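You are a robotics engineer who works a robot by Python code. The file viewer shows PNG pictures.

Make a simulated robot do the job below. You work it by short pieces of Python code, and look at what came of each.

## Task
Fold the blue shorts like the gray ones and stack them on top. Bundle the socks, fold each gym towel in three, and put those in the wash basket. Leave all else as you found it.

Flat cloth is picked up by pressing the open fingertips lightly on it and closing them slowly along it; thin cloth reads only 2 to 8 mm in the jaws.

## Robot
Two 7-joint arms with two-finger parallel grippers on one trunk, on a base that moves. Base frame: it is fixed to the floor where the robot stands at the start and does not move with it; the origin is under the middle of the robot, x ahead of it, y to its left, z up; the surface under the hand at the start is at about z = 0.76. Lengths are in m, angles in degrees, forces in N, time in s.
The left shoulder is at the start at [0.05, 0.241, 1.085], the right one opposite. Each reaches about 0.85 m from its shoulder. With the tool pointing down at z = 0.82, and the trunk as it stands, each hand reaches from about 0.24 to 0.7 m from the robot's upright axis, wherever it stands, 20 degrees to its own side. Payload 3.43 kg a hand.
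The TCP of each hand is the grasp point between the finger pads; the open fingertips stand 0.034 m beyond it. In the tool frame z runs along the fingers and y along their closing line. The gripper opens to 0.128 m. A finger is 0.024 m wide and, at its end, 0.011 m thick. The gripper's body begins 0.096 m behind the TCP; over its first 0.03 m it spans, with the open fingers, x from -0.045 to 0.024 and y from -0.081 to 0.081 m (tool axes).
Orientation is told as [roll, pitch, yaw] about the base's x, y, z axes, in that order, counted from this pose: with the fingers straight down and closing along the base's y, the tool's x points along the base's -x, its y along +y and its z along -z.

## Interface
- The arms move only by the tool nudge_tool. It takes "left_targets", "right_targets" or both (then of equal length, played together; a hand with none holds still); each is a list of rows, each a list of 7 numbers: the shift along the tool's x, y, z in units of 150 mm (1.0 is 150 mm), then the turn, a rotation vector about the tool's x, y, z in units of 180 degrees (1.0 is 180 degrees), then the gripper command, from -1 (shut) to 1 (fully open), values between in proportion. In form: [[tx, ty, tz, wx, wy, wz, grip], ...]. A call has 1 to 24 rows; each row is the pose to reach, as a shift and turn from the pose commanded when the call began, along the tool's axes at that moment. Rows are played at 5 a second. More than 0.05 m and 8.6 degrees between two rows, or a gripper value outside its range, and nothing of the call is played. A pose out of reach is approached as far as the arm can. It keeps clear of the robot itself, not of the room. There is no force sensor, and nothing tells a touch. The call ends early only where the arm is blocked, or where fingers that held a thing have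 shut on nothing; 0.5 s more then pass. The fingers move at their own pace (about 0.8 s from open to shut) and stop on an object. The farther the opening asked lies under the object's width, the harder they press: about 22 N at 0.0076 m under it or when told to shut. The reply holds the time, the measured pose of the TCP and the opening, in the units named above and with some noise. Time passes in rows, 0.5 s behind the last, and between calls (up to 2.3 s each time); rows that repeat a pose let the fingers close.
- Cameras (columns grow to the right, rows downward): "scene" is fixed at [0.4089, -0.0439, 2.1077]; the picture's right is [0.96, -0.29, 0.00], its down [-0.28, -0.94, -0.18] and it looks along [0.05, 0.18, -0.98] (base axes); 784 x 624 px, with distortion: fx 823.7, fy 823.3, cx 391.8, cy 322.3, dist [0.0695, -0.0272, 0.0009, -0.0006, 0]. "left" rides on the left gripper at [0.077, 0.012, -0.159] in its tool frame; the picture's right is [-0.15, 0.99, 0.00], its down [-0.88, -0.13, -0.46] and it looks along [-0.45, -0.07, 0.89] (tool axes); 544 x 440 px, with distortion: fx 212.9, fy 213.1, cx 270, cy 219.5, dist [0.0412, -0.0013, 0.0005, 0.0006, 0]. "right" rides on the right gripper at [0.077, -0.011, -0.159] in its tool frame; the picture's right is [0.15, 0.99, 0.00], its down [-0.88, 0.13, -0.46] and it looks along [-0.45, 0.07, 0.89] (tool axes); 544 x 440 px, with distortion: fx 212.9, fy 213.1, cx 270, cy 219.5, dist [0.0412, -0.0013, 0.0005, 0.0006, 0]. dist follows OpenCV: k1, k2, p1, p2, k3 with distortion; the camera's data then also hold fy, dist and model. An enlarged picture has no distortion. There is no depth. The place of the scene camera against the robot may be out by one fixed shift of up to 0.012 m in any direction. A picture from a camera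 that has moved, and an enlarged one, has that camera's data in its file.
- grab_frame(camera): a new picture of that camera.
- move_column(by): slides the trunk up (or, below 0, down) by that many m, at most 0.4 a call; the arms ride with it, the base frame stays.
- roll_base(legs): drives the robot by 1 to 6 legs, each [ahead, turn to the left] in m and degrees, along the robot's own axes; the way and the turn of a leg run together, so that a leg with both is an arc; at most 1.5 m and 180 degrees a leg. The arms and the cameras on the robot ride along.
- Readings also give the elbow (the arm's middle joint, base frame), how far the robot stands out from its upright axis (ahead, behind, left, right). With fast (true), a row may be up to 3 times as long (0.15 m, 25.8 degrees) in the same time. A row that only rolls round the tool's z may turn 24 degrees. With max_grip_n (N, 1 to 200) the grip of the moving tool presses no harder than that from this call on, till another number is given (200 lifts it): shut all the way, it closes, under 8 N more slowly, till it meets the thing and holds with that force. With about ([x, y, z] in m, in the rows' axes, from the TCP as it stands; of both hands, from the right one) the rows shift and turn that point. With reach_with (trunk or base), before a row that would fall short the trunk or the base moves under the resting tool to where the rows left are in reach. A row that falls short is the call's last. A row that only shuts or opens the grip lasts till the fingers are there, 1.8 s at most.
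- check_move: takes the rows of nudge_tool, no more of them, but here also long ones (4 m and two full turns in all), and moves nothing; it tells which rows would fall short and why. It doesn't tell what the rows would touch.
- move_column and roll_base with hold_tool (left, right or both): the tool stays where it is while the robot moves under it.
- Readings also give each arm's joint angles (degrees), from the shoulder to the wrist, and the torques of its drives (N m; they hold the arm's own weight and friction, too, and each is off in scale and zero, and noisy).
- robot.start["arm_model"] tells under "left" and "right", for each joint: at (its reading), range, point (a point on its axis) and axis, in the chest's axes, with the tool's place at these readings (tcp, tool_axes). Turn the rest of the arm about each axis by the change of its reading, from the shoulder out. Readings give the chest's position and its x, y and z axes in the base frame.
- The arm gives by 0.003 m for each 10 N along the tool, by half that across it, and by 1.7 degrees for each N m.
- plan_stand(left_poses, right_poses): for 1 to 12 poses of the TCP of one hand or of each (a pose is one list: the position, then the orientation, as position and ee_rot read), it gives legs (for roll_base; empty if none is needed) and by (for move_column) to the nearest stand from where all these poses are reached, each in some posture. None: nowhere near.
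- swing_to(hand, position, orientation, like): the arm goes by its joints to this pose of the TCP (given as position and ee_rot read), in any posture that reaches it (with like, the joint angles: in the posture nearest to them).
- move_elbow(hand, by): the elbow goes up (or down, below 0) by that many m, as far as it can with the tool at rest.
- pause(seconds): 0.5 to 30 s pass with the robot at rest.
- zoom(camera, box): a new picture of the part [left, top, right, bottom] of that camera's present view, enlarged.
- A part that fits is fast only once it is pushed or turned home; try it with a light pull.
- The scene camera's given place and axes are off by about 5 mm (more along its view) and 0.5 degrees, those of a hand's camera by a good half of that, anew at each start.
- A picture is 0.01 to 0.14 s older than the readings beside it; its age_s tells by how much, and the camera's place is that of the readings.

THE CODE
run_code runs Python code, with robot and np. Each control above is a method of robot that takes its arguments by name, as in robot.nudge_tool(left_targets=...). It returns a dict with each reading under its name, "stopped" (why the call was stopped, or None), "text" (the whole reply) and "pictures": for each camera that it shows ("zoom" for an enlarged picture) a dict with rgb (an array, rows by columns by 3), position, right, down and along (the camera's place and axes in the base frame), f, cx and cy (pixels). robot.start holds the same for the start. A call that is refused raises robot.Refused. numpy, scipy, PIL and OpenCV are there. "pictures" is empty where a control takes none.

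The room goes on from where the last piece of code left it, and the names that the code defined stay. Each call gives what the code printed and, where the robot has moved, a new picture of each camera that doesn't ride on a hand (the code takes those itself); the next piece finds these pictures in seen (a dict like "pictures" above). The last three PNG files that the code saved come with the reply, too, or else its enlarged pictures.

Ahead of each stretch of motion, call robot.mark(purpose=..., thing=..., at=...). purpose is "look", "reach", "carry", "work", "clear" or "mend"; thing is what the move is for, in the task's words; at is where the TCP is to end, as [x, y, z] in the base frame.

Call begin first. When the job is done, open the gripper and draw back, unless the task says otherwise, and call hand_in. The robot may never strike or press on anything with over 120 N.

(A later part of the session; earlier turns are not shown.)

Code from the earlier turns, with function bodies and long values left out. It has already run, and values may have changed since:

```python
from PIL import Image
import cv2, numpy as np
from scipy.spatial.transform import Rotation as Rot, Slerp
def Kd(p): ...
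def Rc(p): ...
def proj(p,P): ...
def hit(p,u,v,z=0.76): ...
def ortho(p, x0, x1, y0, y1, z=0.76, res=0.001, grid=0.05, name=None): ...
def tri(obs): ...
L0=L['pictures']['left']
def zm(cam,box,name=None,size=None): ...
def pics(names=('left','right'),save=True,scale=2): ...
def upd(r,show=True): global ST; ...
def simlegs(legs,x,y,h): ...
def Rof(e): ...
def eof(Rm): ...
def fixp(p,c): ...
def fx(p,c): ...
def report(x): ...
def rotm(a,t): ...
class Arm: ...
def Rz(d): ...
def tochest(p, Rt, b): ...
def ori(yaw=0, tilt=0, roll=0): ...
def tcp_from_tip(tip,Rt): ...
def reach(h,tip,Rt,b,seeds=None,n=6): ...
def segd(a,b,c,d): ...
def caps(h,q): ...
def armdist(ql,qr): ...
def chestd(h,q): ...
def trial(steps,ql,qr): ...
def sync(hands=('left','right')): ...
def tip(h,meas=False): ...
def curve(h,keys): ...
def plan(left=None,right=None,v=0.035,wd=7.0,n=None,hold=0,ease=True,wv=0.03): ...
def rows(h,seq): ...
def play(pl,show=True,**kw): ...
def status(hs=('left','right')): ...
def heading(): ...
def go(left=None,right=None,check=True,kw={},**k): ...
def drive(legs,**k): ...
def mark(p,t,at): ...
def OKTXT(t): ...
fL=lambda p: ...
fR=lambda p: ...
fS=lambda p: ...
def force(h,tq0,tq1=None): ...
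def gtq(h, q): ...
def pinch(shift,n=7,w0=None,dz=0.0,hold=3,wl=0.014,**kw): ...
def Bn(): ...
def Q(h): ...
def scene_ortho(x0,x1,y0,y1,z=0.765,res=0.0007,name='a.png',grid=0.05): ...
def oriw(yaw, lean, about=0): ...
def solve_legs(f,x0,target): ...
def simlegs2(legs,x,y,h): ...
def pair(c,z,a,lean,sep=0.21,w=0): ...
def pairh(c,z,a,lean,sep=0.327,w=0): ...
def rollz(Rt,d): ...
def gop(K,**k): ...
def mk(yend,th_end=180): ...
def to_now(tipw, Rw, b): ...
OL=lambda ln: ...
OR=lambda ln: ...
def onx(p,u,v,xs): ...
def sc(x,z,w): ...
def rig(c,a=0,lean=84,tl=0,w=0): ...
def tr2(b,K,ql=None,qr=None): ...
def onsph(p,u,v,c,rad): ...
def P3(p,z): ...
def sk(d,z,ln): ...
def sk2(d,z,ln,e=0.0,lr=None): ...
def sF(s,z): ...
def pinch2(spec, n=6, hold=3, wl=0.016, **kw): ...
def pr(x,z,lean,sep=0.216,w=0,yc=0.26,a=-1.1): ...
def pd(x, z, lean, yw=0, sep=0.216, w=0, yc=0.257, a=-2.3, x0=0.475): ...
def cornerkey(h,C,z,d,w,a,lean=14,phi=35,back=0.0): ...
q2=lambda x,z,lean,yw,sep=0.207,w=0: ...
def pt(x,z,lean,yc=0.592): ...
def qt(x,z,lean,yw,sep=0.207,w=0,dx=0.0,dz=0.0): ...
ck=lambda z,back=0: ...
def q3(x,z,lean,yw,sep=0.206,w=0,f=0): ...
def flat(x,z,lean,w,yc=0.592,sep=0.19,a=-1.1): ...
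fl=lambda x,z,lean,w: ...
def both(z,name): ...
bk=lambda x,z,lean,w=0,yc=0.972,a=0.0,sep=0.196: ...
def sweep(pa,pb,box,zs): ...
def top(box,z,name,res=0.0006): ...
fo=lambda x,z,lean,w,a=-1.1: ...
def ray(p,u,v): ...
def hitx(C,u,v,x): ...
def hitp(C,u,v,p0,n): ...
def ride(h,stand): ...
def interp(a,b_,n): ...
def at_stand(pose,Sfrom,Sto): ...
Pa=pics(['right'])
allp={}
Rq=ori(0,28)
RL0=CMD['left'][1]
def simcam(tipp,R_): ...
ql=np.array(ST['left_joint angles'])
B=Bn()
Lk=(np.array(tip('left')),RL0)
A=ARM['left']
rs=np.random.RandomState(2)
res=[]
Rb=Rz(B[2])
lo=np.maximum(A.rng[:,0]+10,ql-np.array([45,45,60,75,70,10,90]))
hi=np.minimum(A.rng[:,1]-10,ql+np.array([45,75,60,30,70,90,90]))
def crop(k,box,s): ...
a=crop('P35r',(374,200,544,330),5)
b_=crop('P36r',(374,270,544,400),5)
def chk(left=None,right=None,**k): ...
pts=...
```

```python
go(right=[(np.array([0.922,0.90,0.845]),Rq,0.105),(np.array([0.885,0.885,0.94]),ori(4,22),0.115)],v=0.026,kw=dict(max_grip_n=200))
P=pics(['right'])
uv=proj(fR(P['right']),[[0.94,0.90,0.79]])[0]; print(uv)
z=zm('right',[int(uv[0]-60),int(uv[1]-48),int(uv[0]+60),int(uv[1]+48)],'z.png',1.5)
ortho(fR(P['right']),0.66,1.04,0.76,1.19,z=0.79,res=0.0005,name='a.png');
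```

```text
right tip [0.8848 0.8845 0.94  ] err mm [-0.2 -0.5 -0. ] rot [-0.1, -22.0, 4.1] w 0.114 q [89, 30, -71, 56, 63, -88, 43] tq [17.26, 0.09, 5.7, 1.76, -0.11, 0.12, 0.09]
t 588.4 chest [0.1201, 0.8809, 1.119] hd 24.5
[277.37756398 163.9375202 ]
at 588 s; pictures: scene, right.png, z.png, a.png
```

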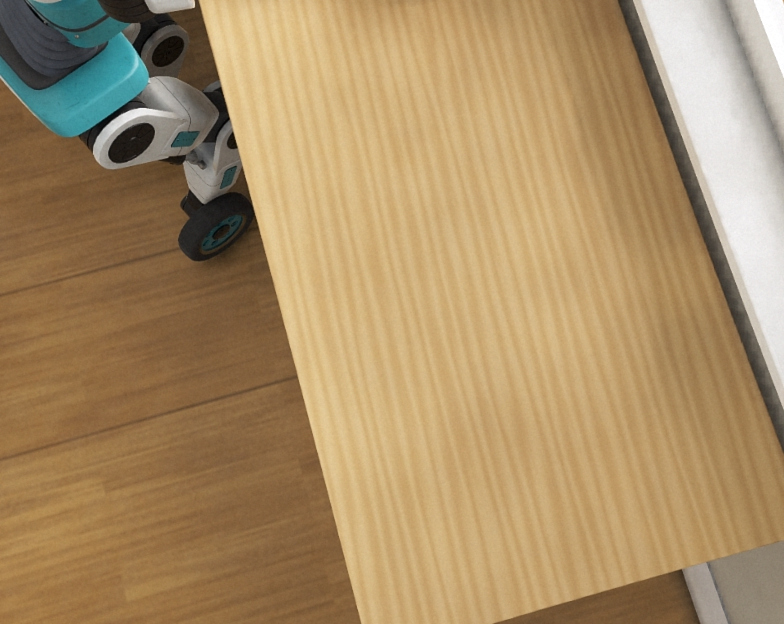

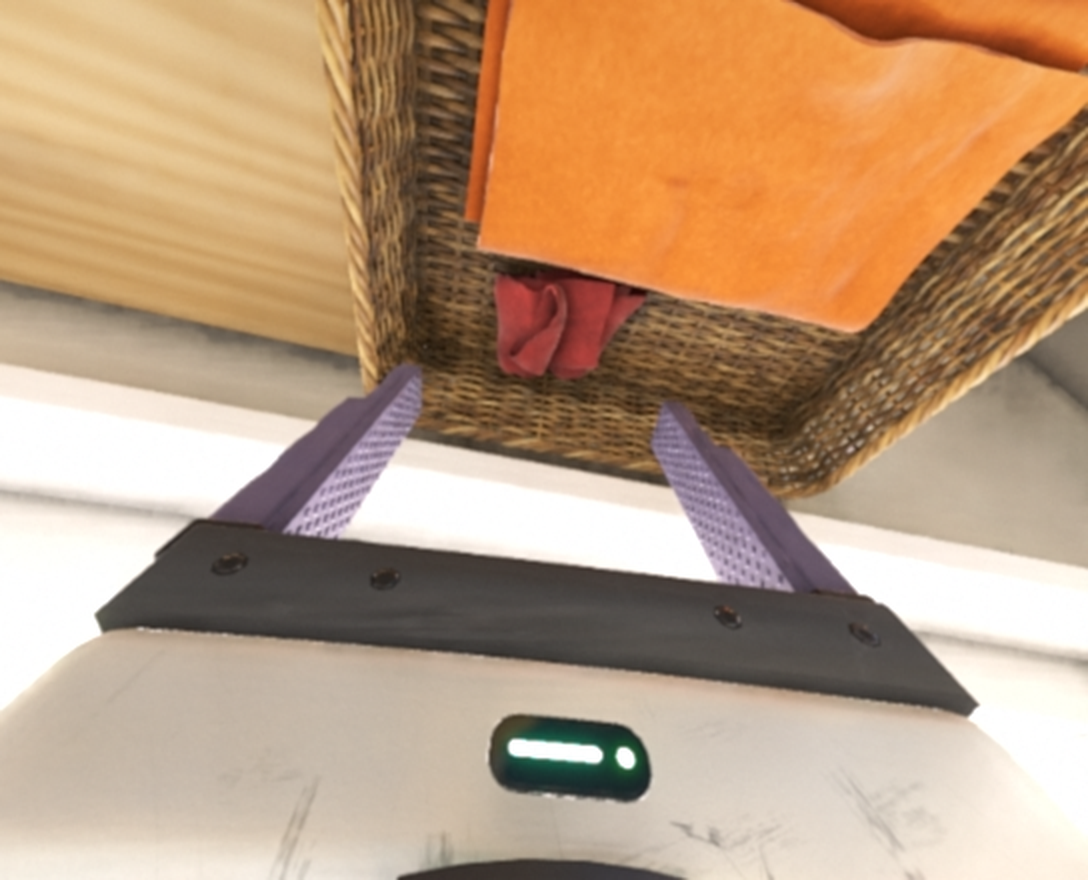

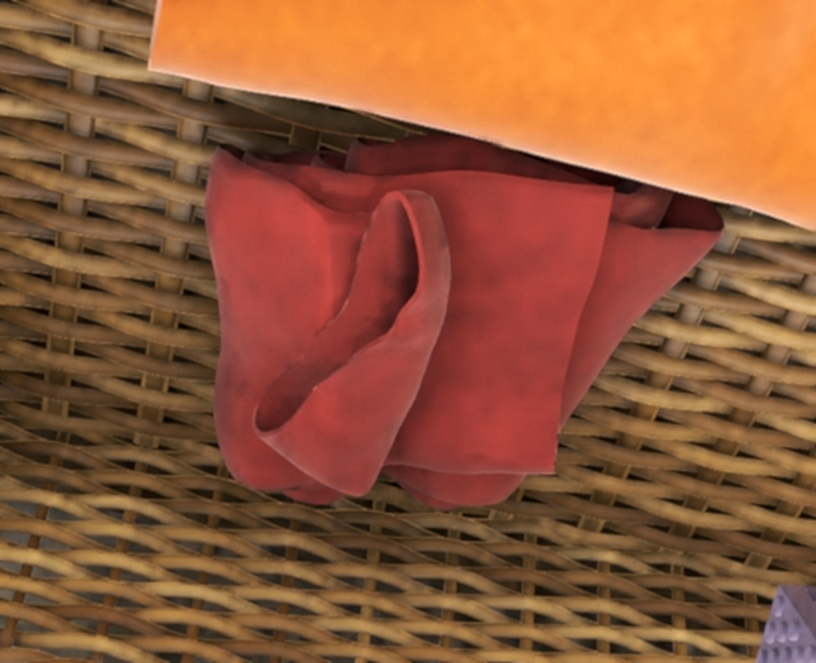

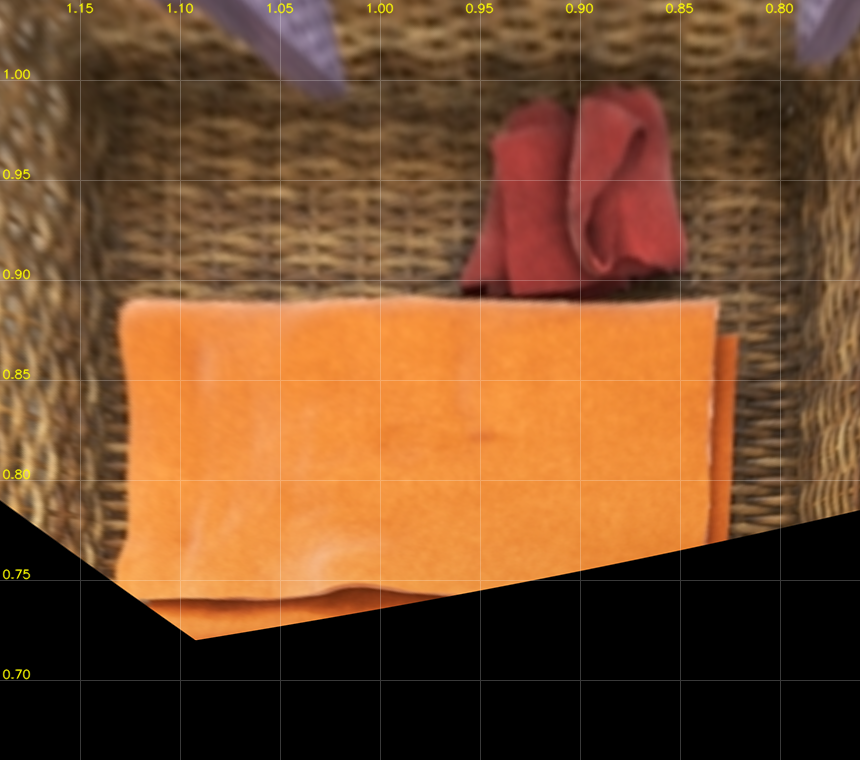

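```python
Rl=oriw(-80,46,122); tl=np.array([0.36,1.48,1.12])
mark('look','gym towels',list(np.round(tl-0.034*Rl[:,2],3)))
go(left=[(tl,Rl,0.05)],right=[(np.array([0.63,0.86,1.07]),ori(35,14),0.115)],v=0.035)
P=pics(['left','right'])
ortho(fL(P['left']),-1.0,0.75,1.15,2.0,z=0.76,res=0.0016,grid=0.1,name='a.png');
```

```text
left tip [0.3601 1.4799 1.1202] err mm [ 0.1 -0.1  0.2] rot [-21.0, 41.7, -88.0] w 0.0493 q [140, 34, -133, 84, 93, -115, -79] tq [12.37, -3.6, 3.87, -3.92, -0.66, -0.4, 0.02]
right tip [0.6298 0.8598 1.0703] err mm [-0.2 -0.2  0.3] rot [-0.1, -14.1, 34.9] w 0.114 q [112, 51, -76, 105, 102, -106, 47] tq [10.57, -1.89, 6.24, -1.8, -0.04, -0.07, 0.07]
t 591.4 chest [0.1202, 0.8809, 1.1172] hd 24.5
at 591 s; pictures: scene, left.png, right.png, a.png
```

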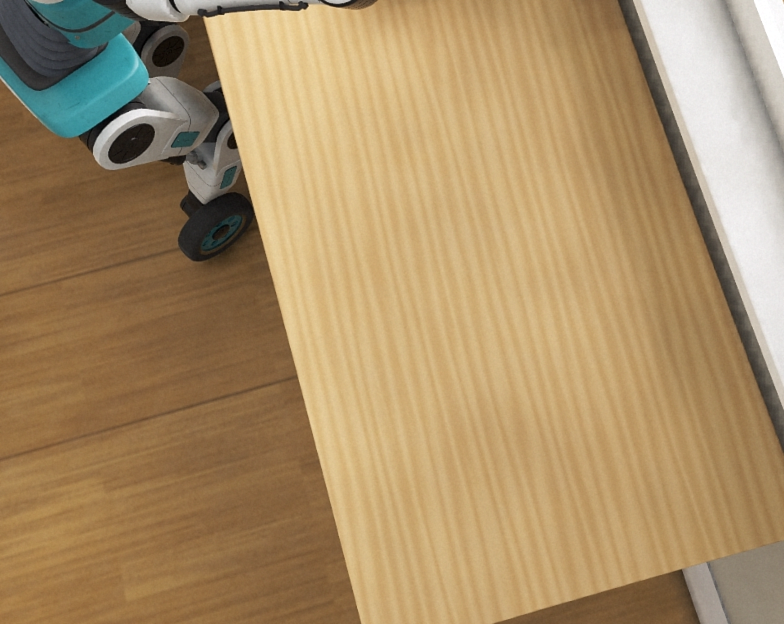

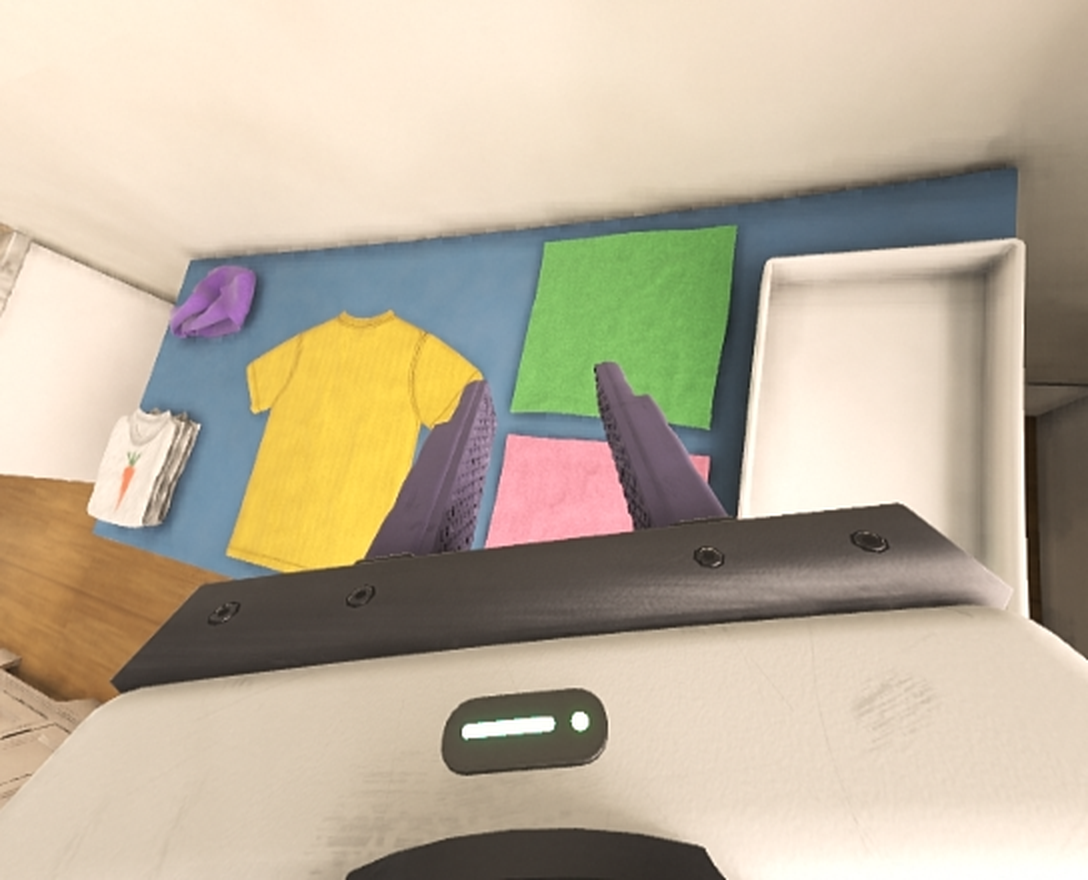

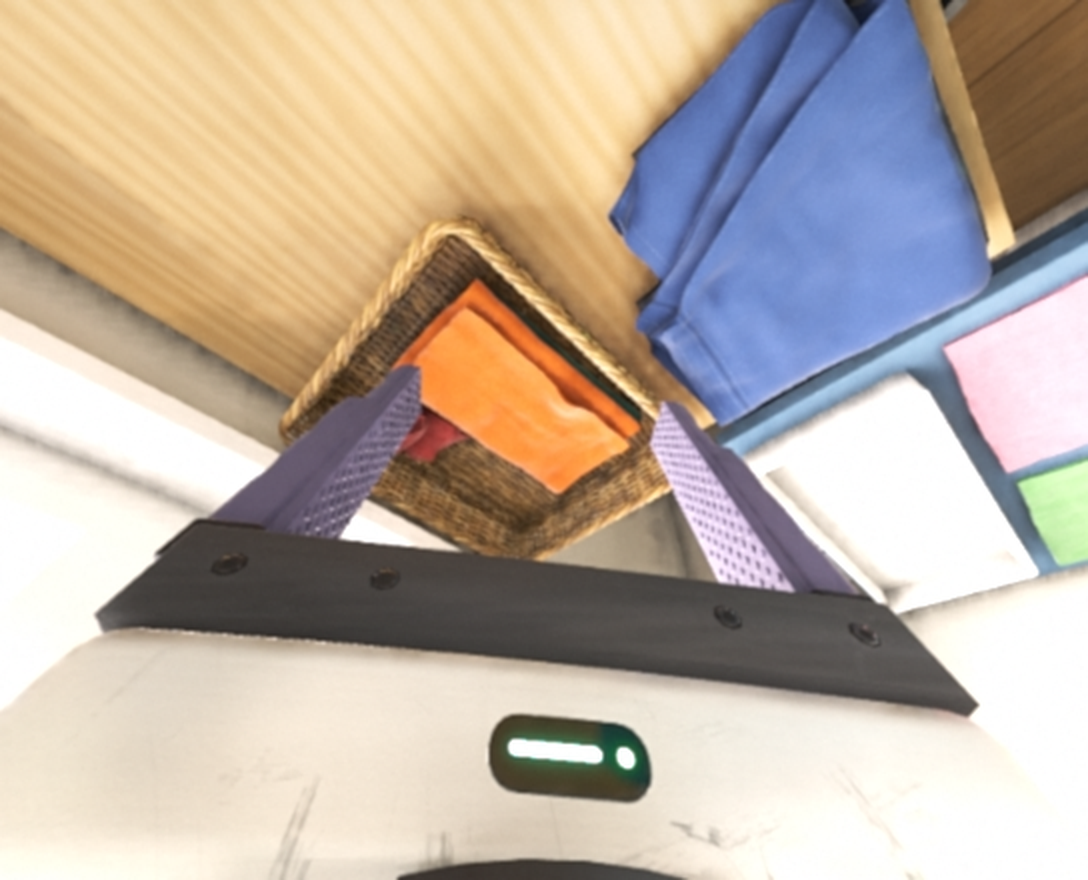

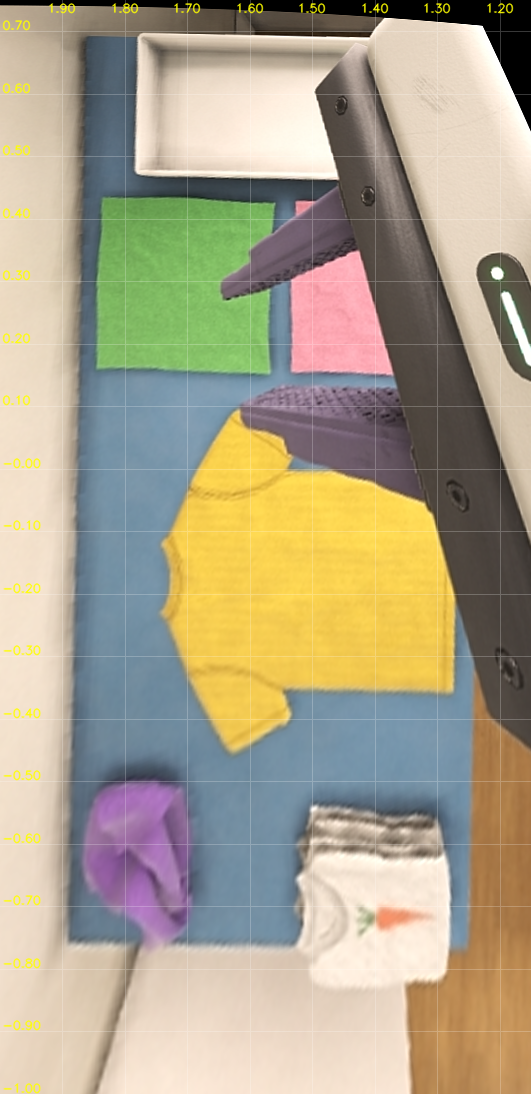

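```python
zm('left',[70,118,145,180],'z.png',2)
zm('left',[235,100,385,280],'b.png',2)
S0=robot.start['pictures']['scene']
Image.fromarray(np.hstack([S0['rgb'],cv2.resize(L0['rgb'],(771,624),interpolation=cv2.INTER_CUBIC)])).save('a.png')
```

```text
at 591 s; pictures: z.png, b.png, a.png
```

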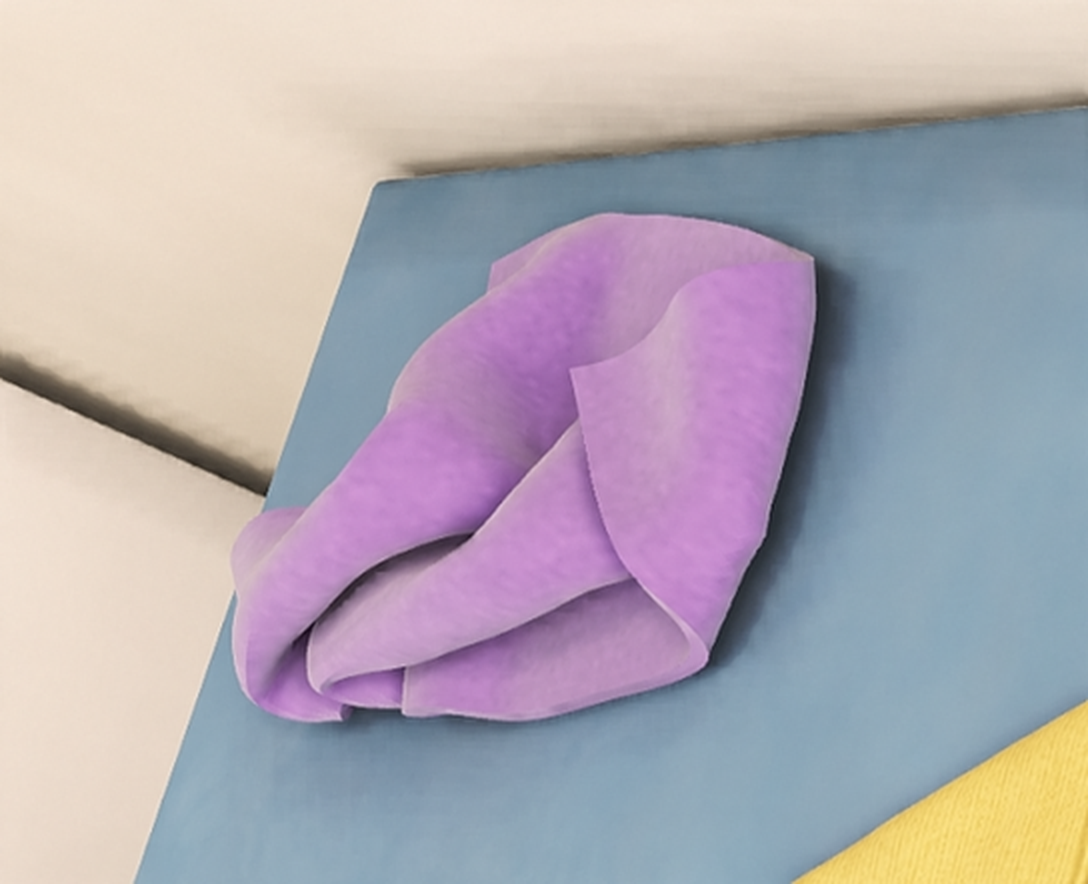

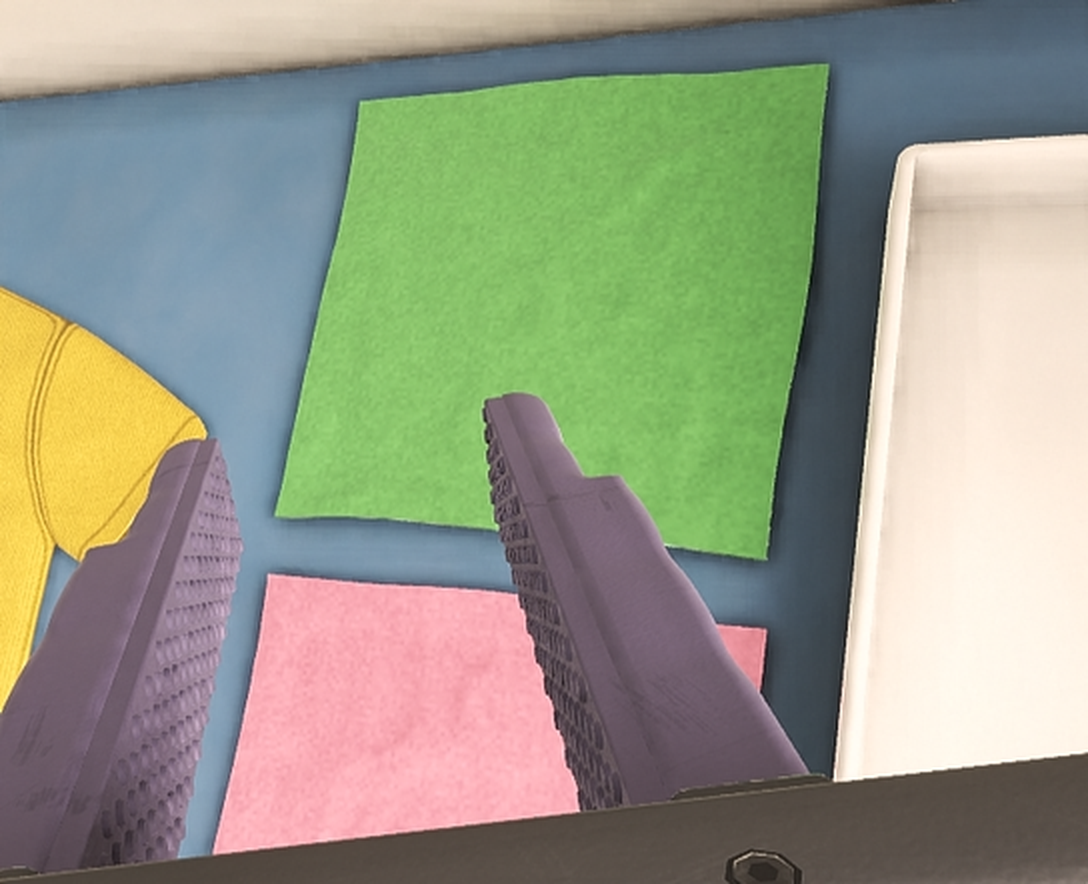

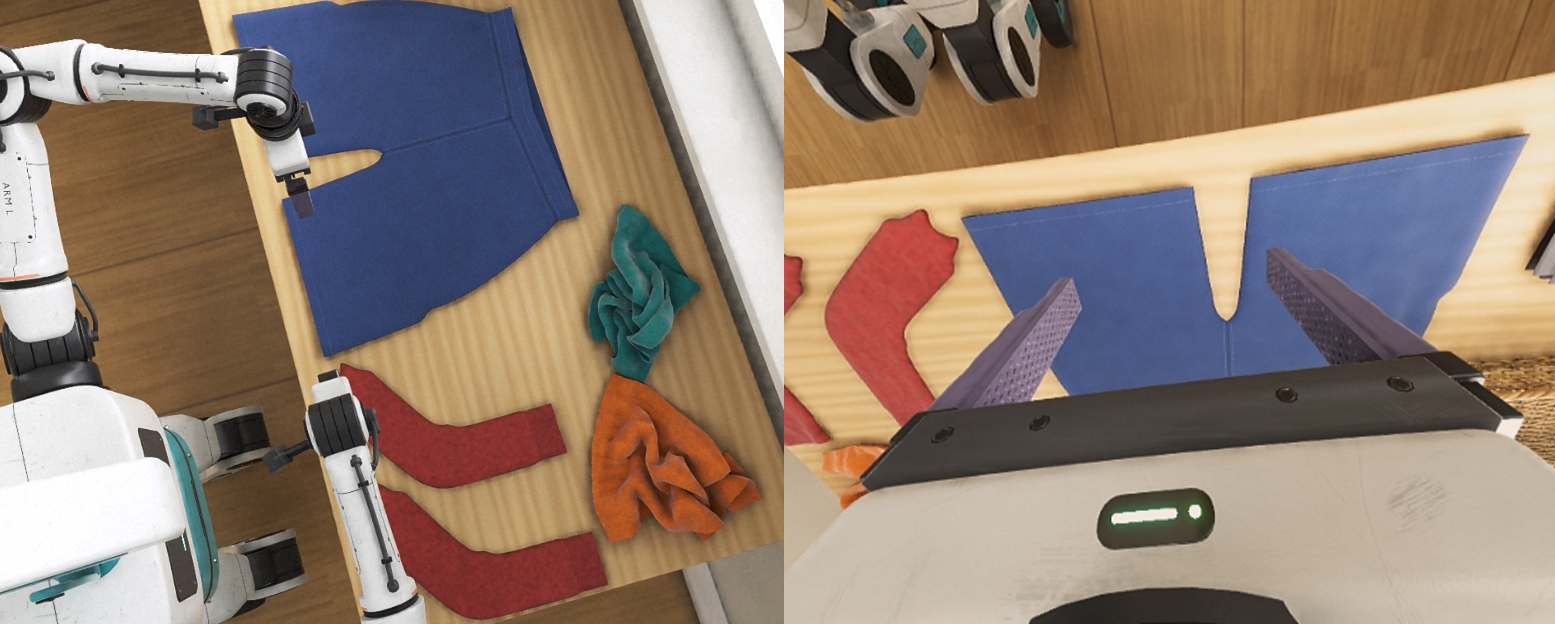

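```python
Z=fL(zm('left',[70,118,145,180])); s=Z['rgb'].shape[1]/1088
def ln(pp):
    X=np.array([hit(Z,u*s,v*s,z) for u,v,z in pp]); return round(float(np.linalg.norm(np.diff(X,axis=0),axis=1).sum()),3),np.round(X[[0,-1]],3).tolist()
print('hem 1',ln([(570,367,.80),(600,520,.80),(640,585,.795),(700,630,.78),(707,660,.768),(520,718,.764),(405,713,.764)]))
print('hem 2',ln([(570,367,.80),(650,330,.80),(700,280,.79),(812,260,.77),(700,222,.764),(600,213,.764),(490,262,.764)]))
```

```text
hem 1 (0.27, [[-0.538, 1.783, 0.8], [-0.636, 1.692, 0.764]])
hem 2 (0.267, [[-0.538, 1.783, 0.8], [-0.668, 1.85, 0.764]])
at 591 s; pictures: 769_zoom.png
```

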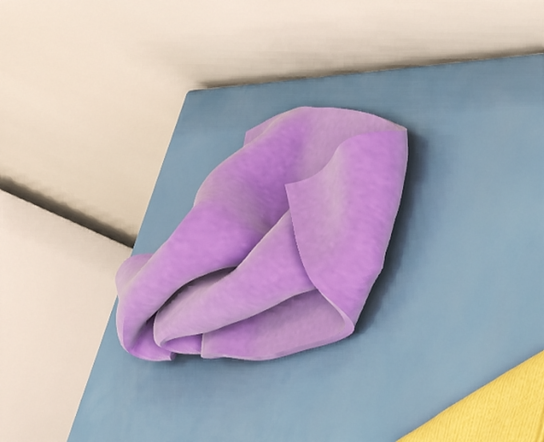

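```python
Rl=oriw(-70,18,25); tl=np.array([0.53,1.17,1.04]); Rr_=ori(35,18); tr=np.array([0.59,0.78,1.04])
mark('clear','wash basket',list(np.round(tl-0.034*Rl[:,2],3)))
go(left=[(tl,Rl,0.128)],right=[(tr,Rr_,0.128)],v=0.035)
P=pics(['left','right'])
top((0.28,1.04,0.72,1.24),0.80,'a.png',res=0.0008)
```

```text
left tip [0.5304 1.1693 1.04  ] err mm [ 0.4 -0.7 -0. ] rot [18.0, 1.7, -69.7] w 0.1279 q [133, 25, -110, 98, 111, -78, -27] tq [11.65, 0.7, 4.18, -4.06, -0.35, 0.27, -0.05]
right tip [0.5899 0.7792 1.04  ] err mm [-0.1 -0.8 -0. ] rot [0.0, -18.1, 34.9] w 0.127 q [110, 72, -72, 125, 104, -103, 46] tq [7.57, -2.59, 5.47, -2.01, -0.21, 0.08, 0.03]
t 594.5 chest [0.1202, 0.8809, 1.1171] hd 24.5
at 595 s; pictures: scene, left.png, right.png, a.png
```

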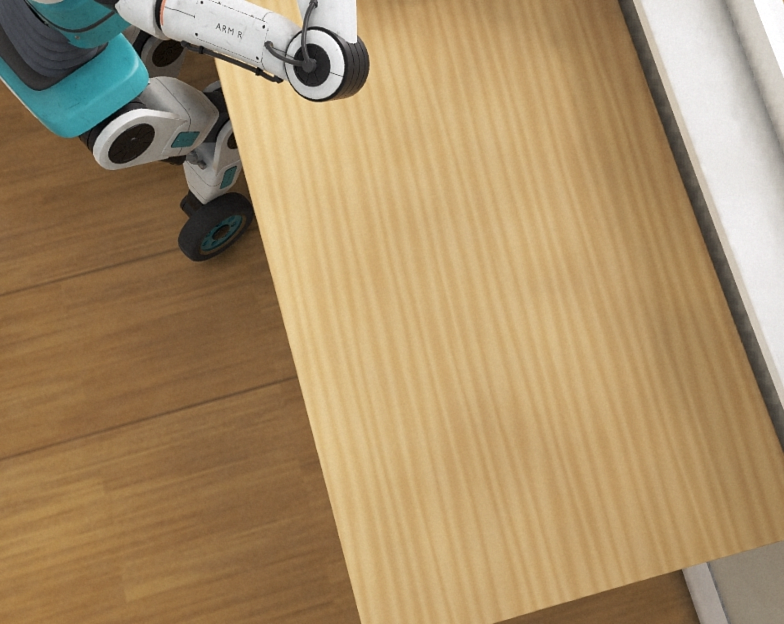

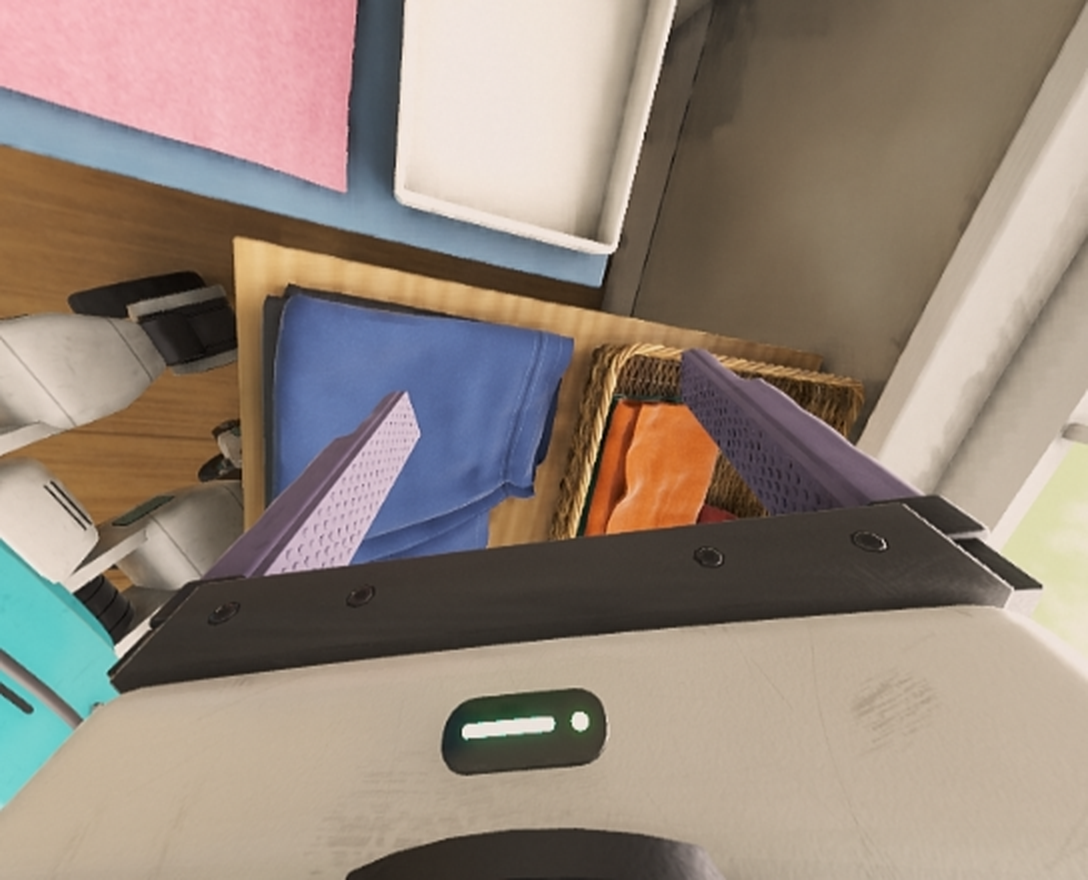

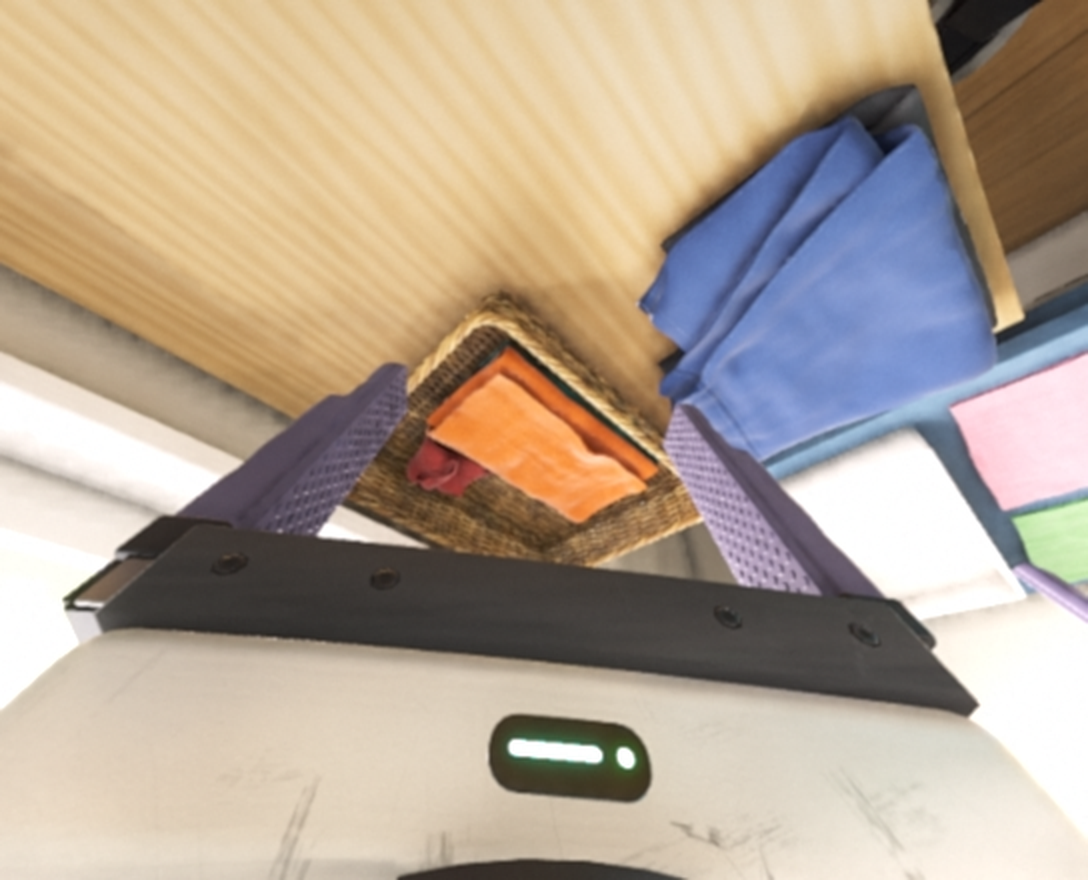

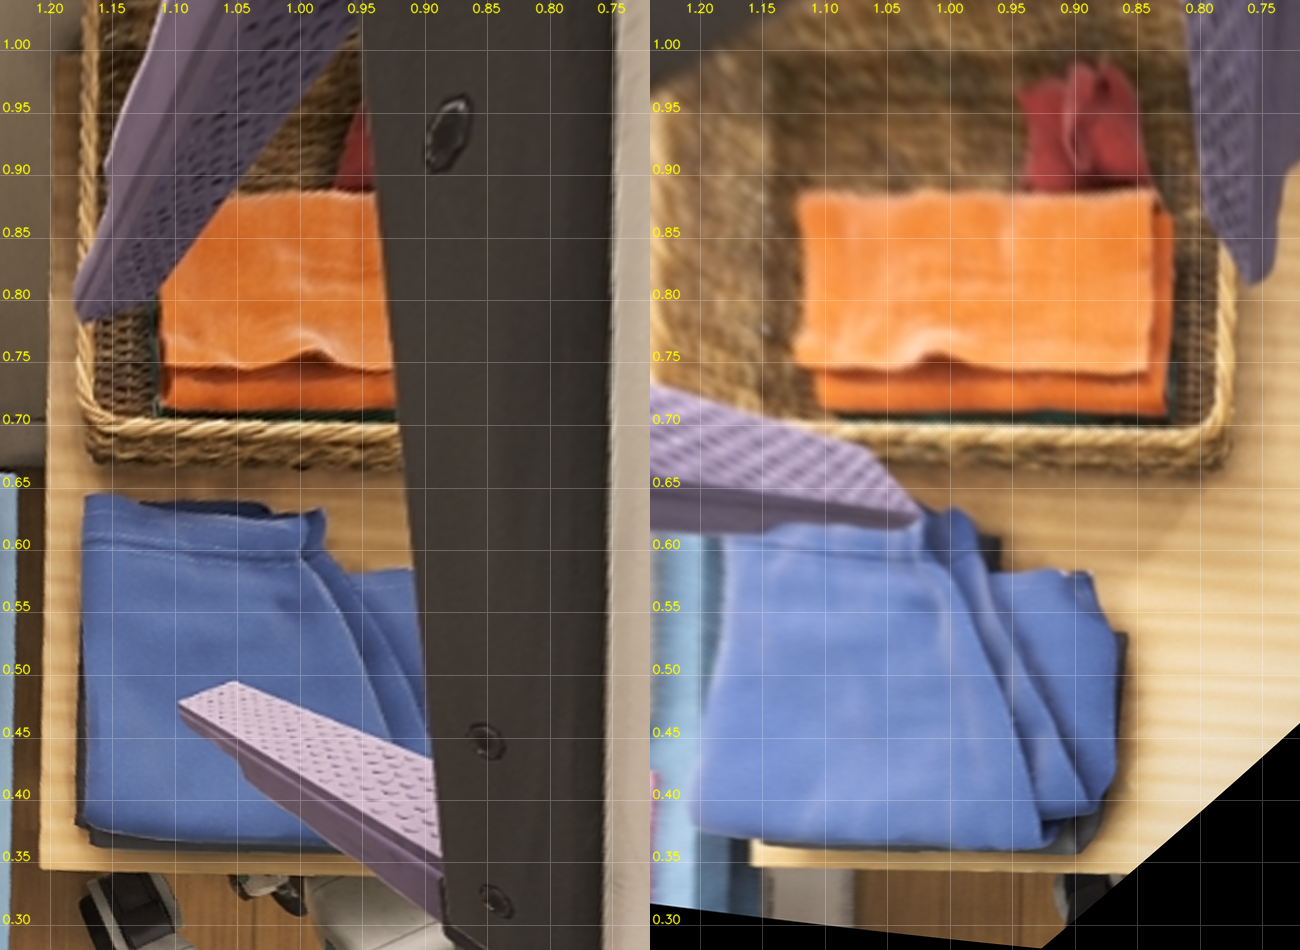

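Request:
hand_in()

```text
Handed in.
```

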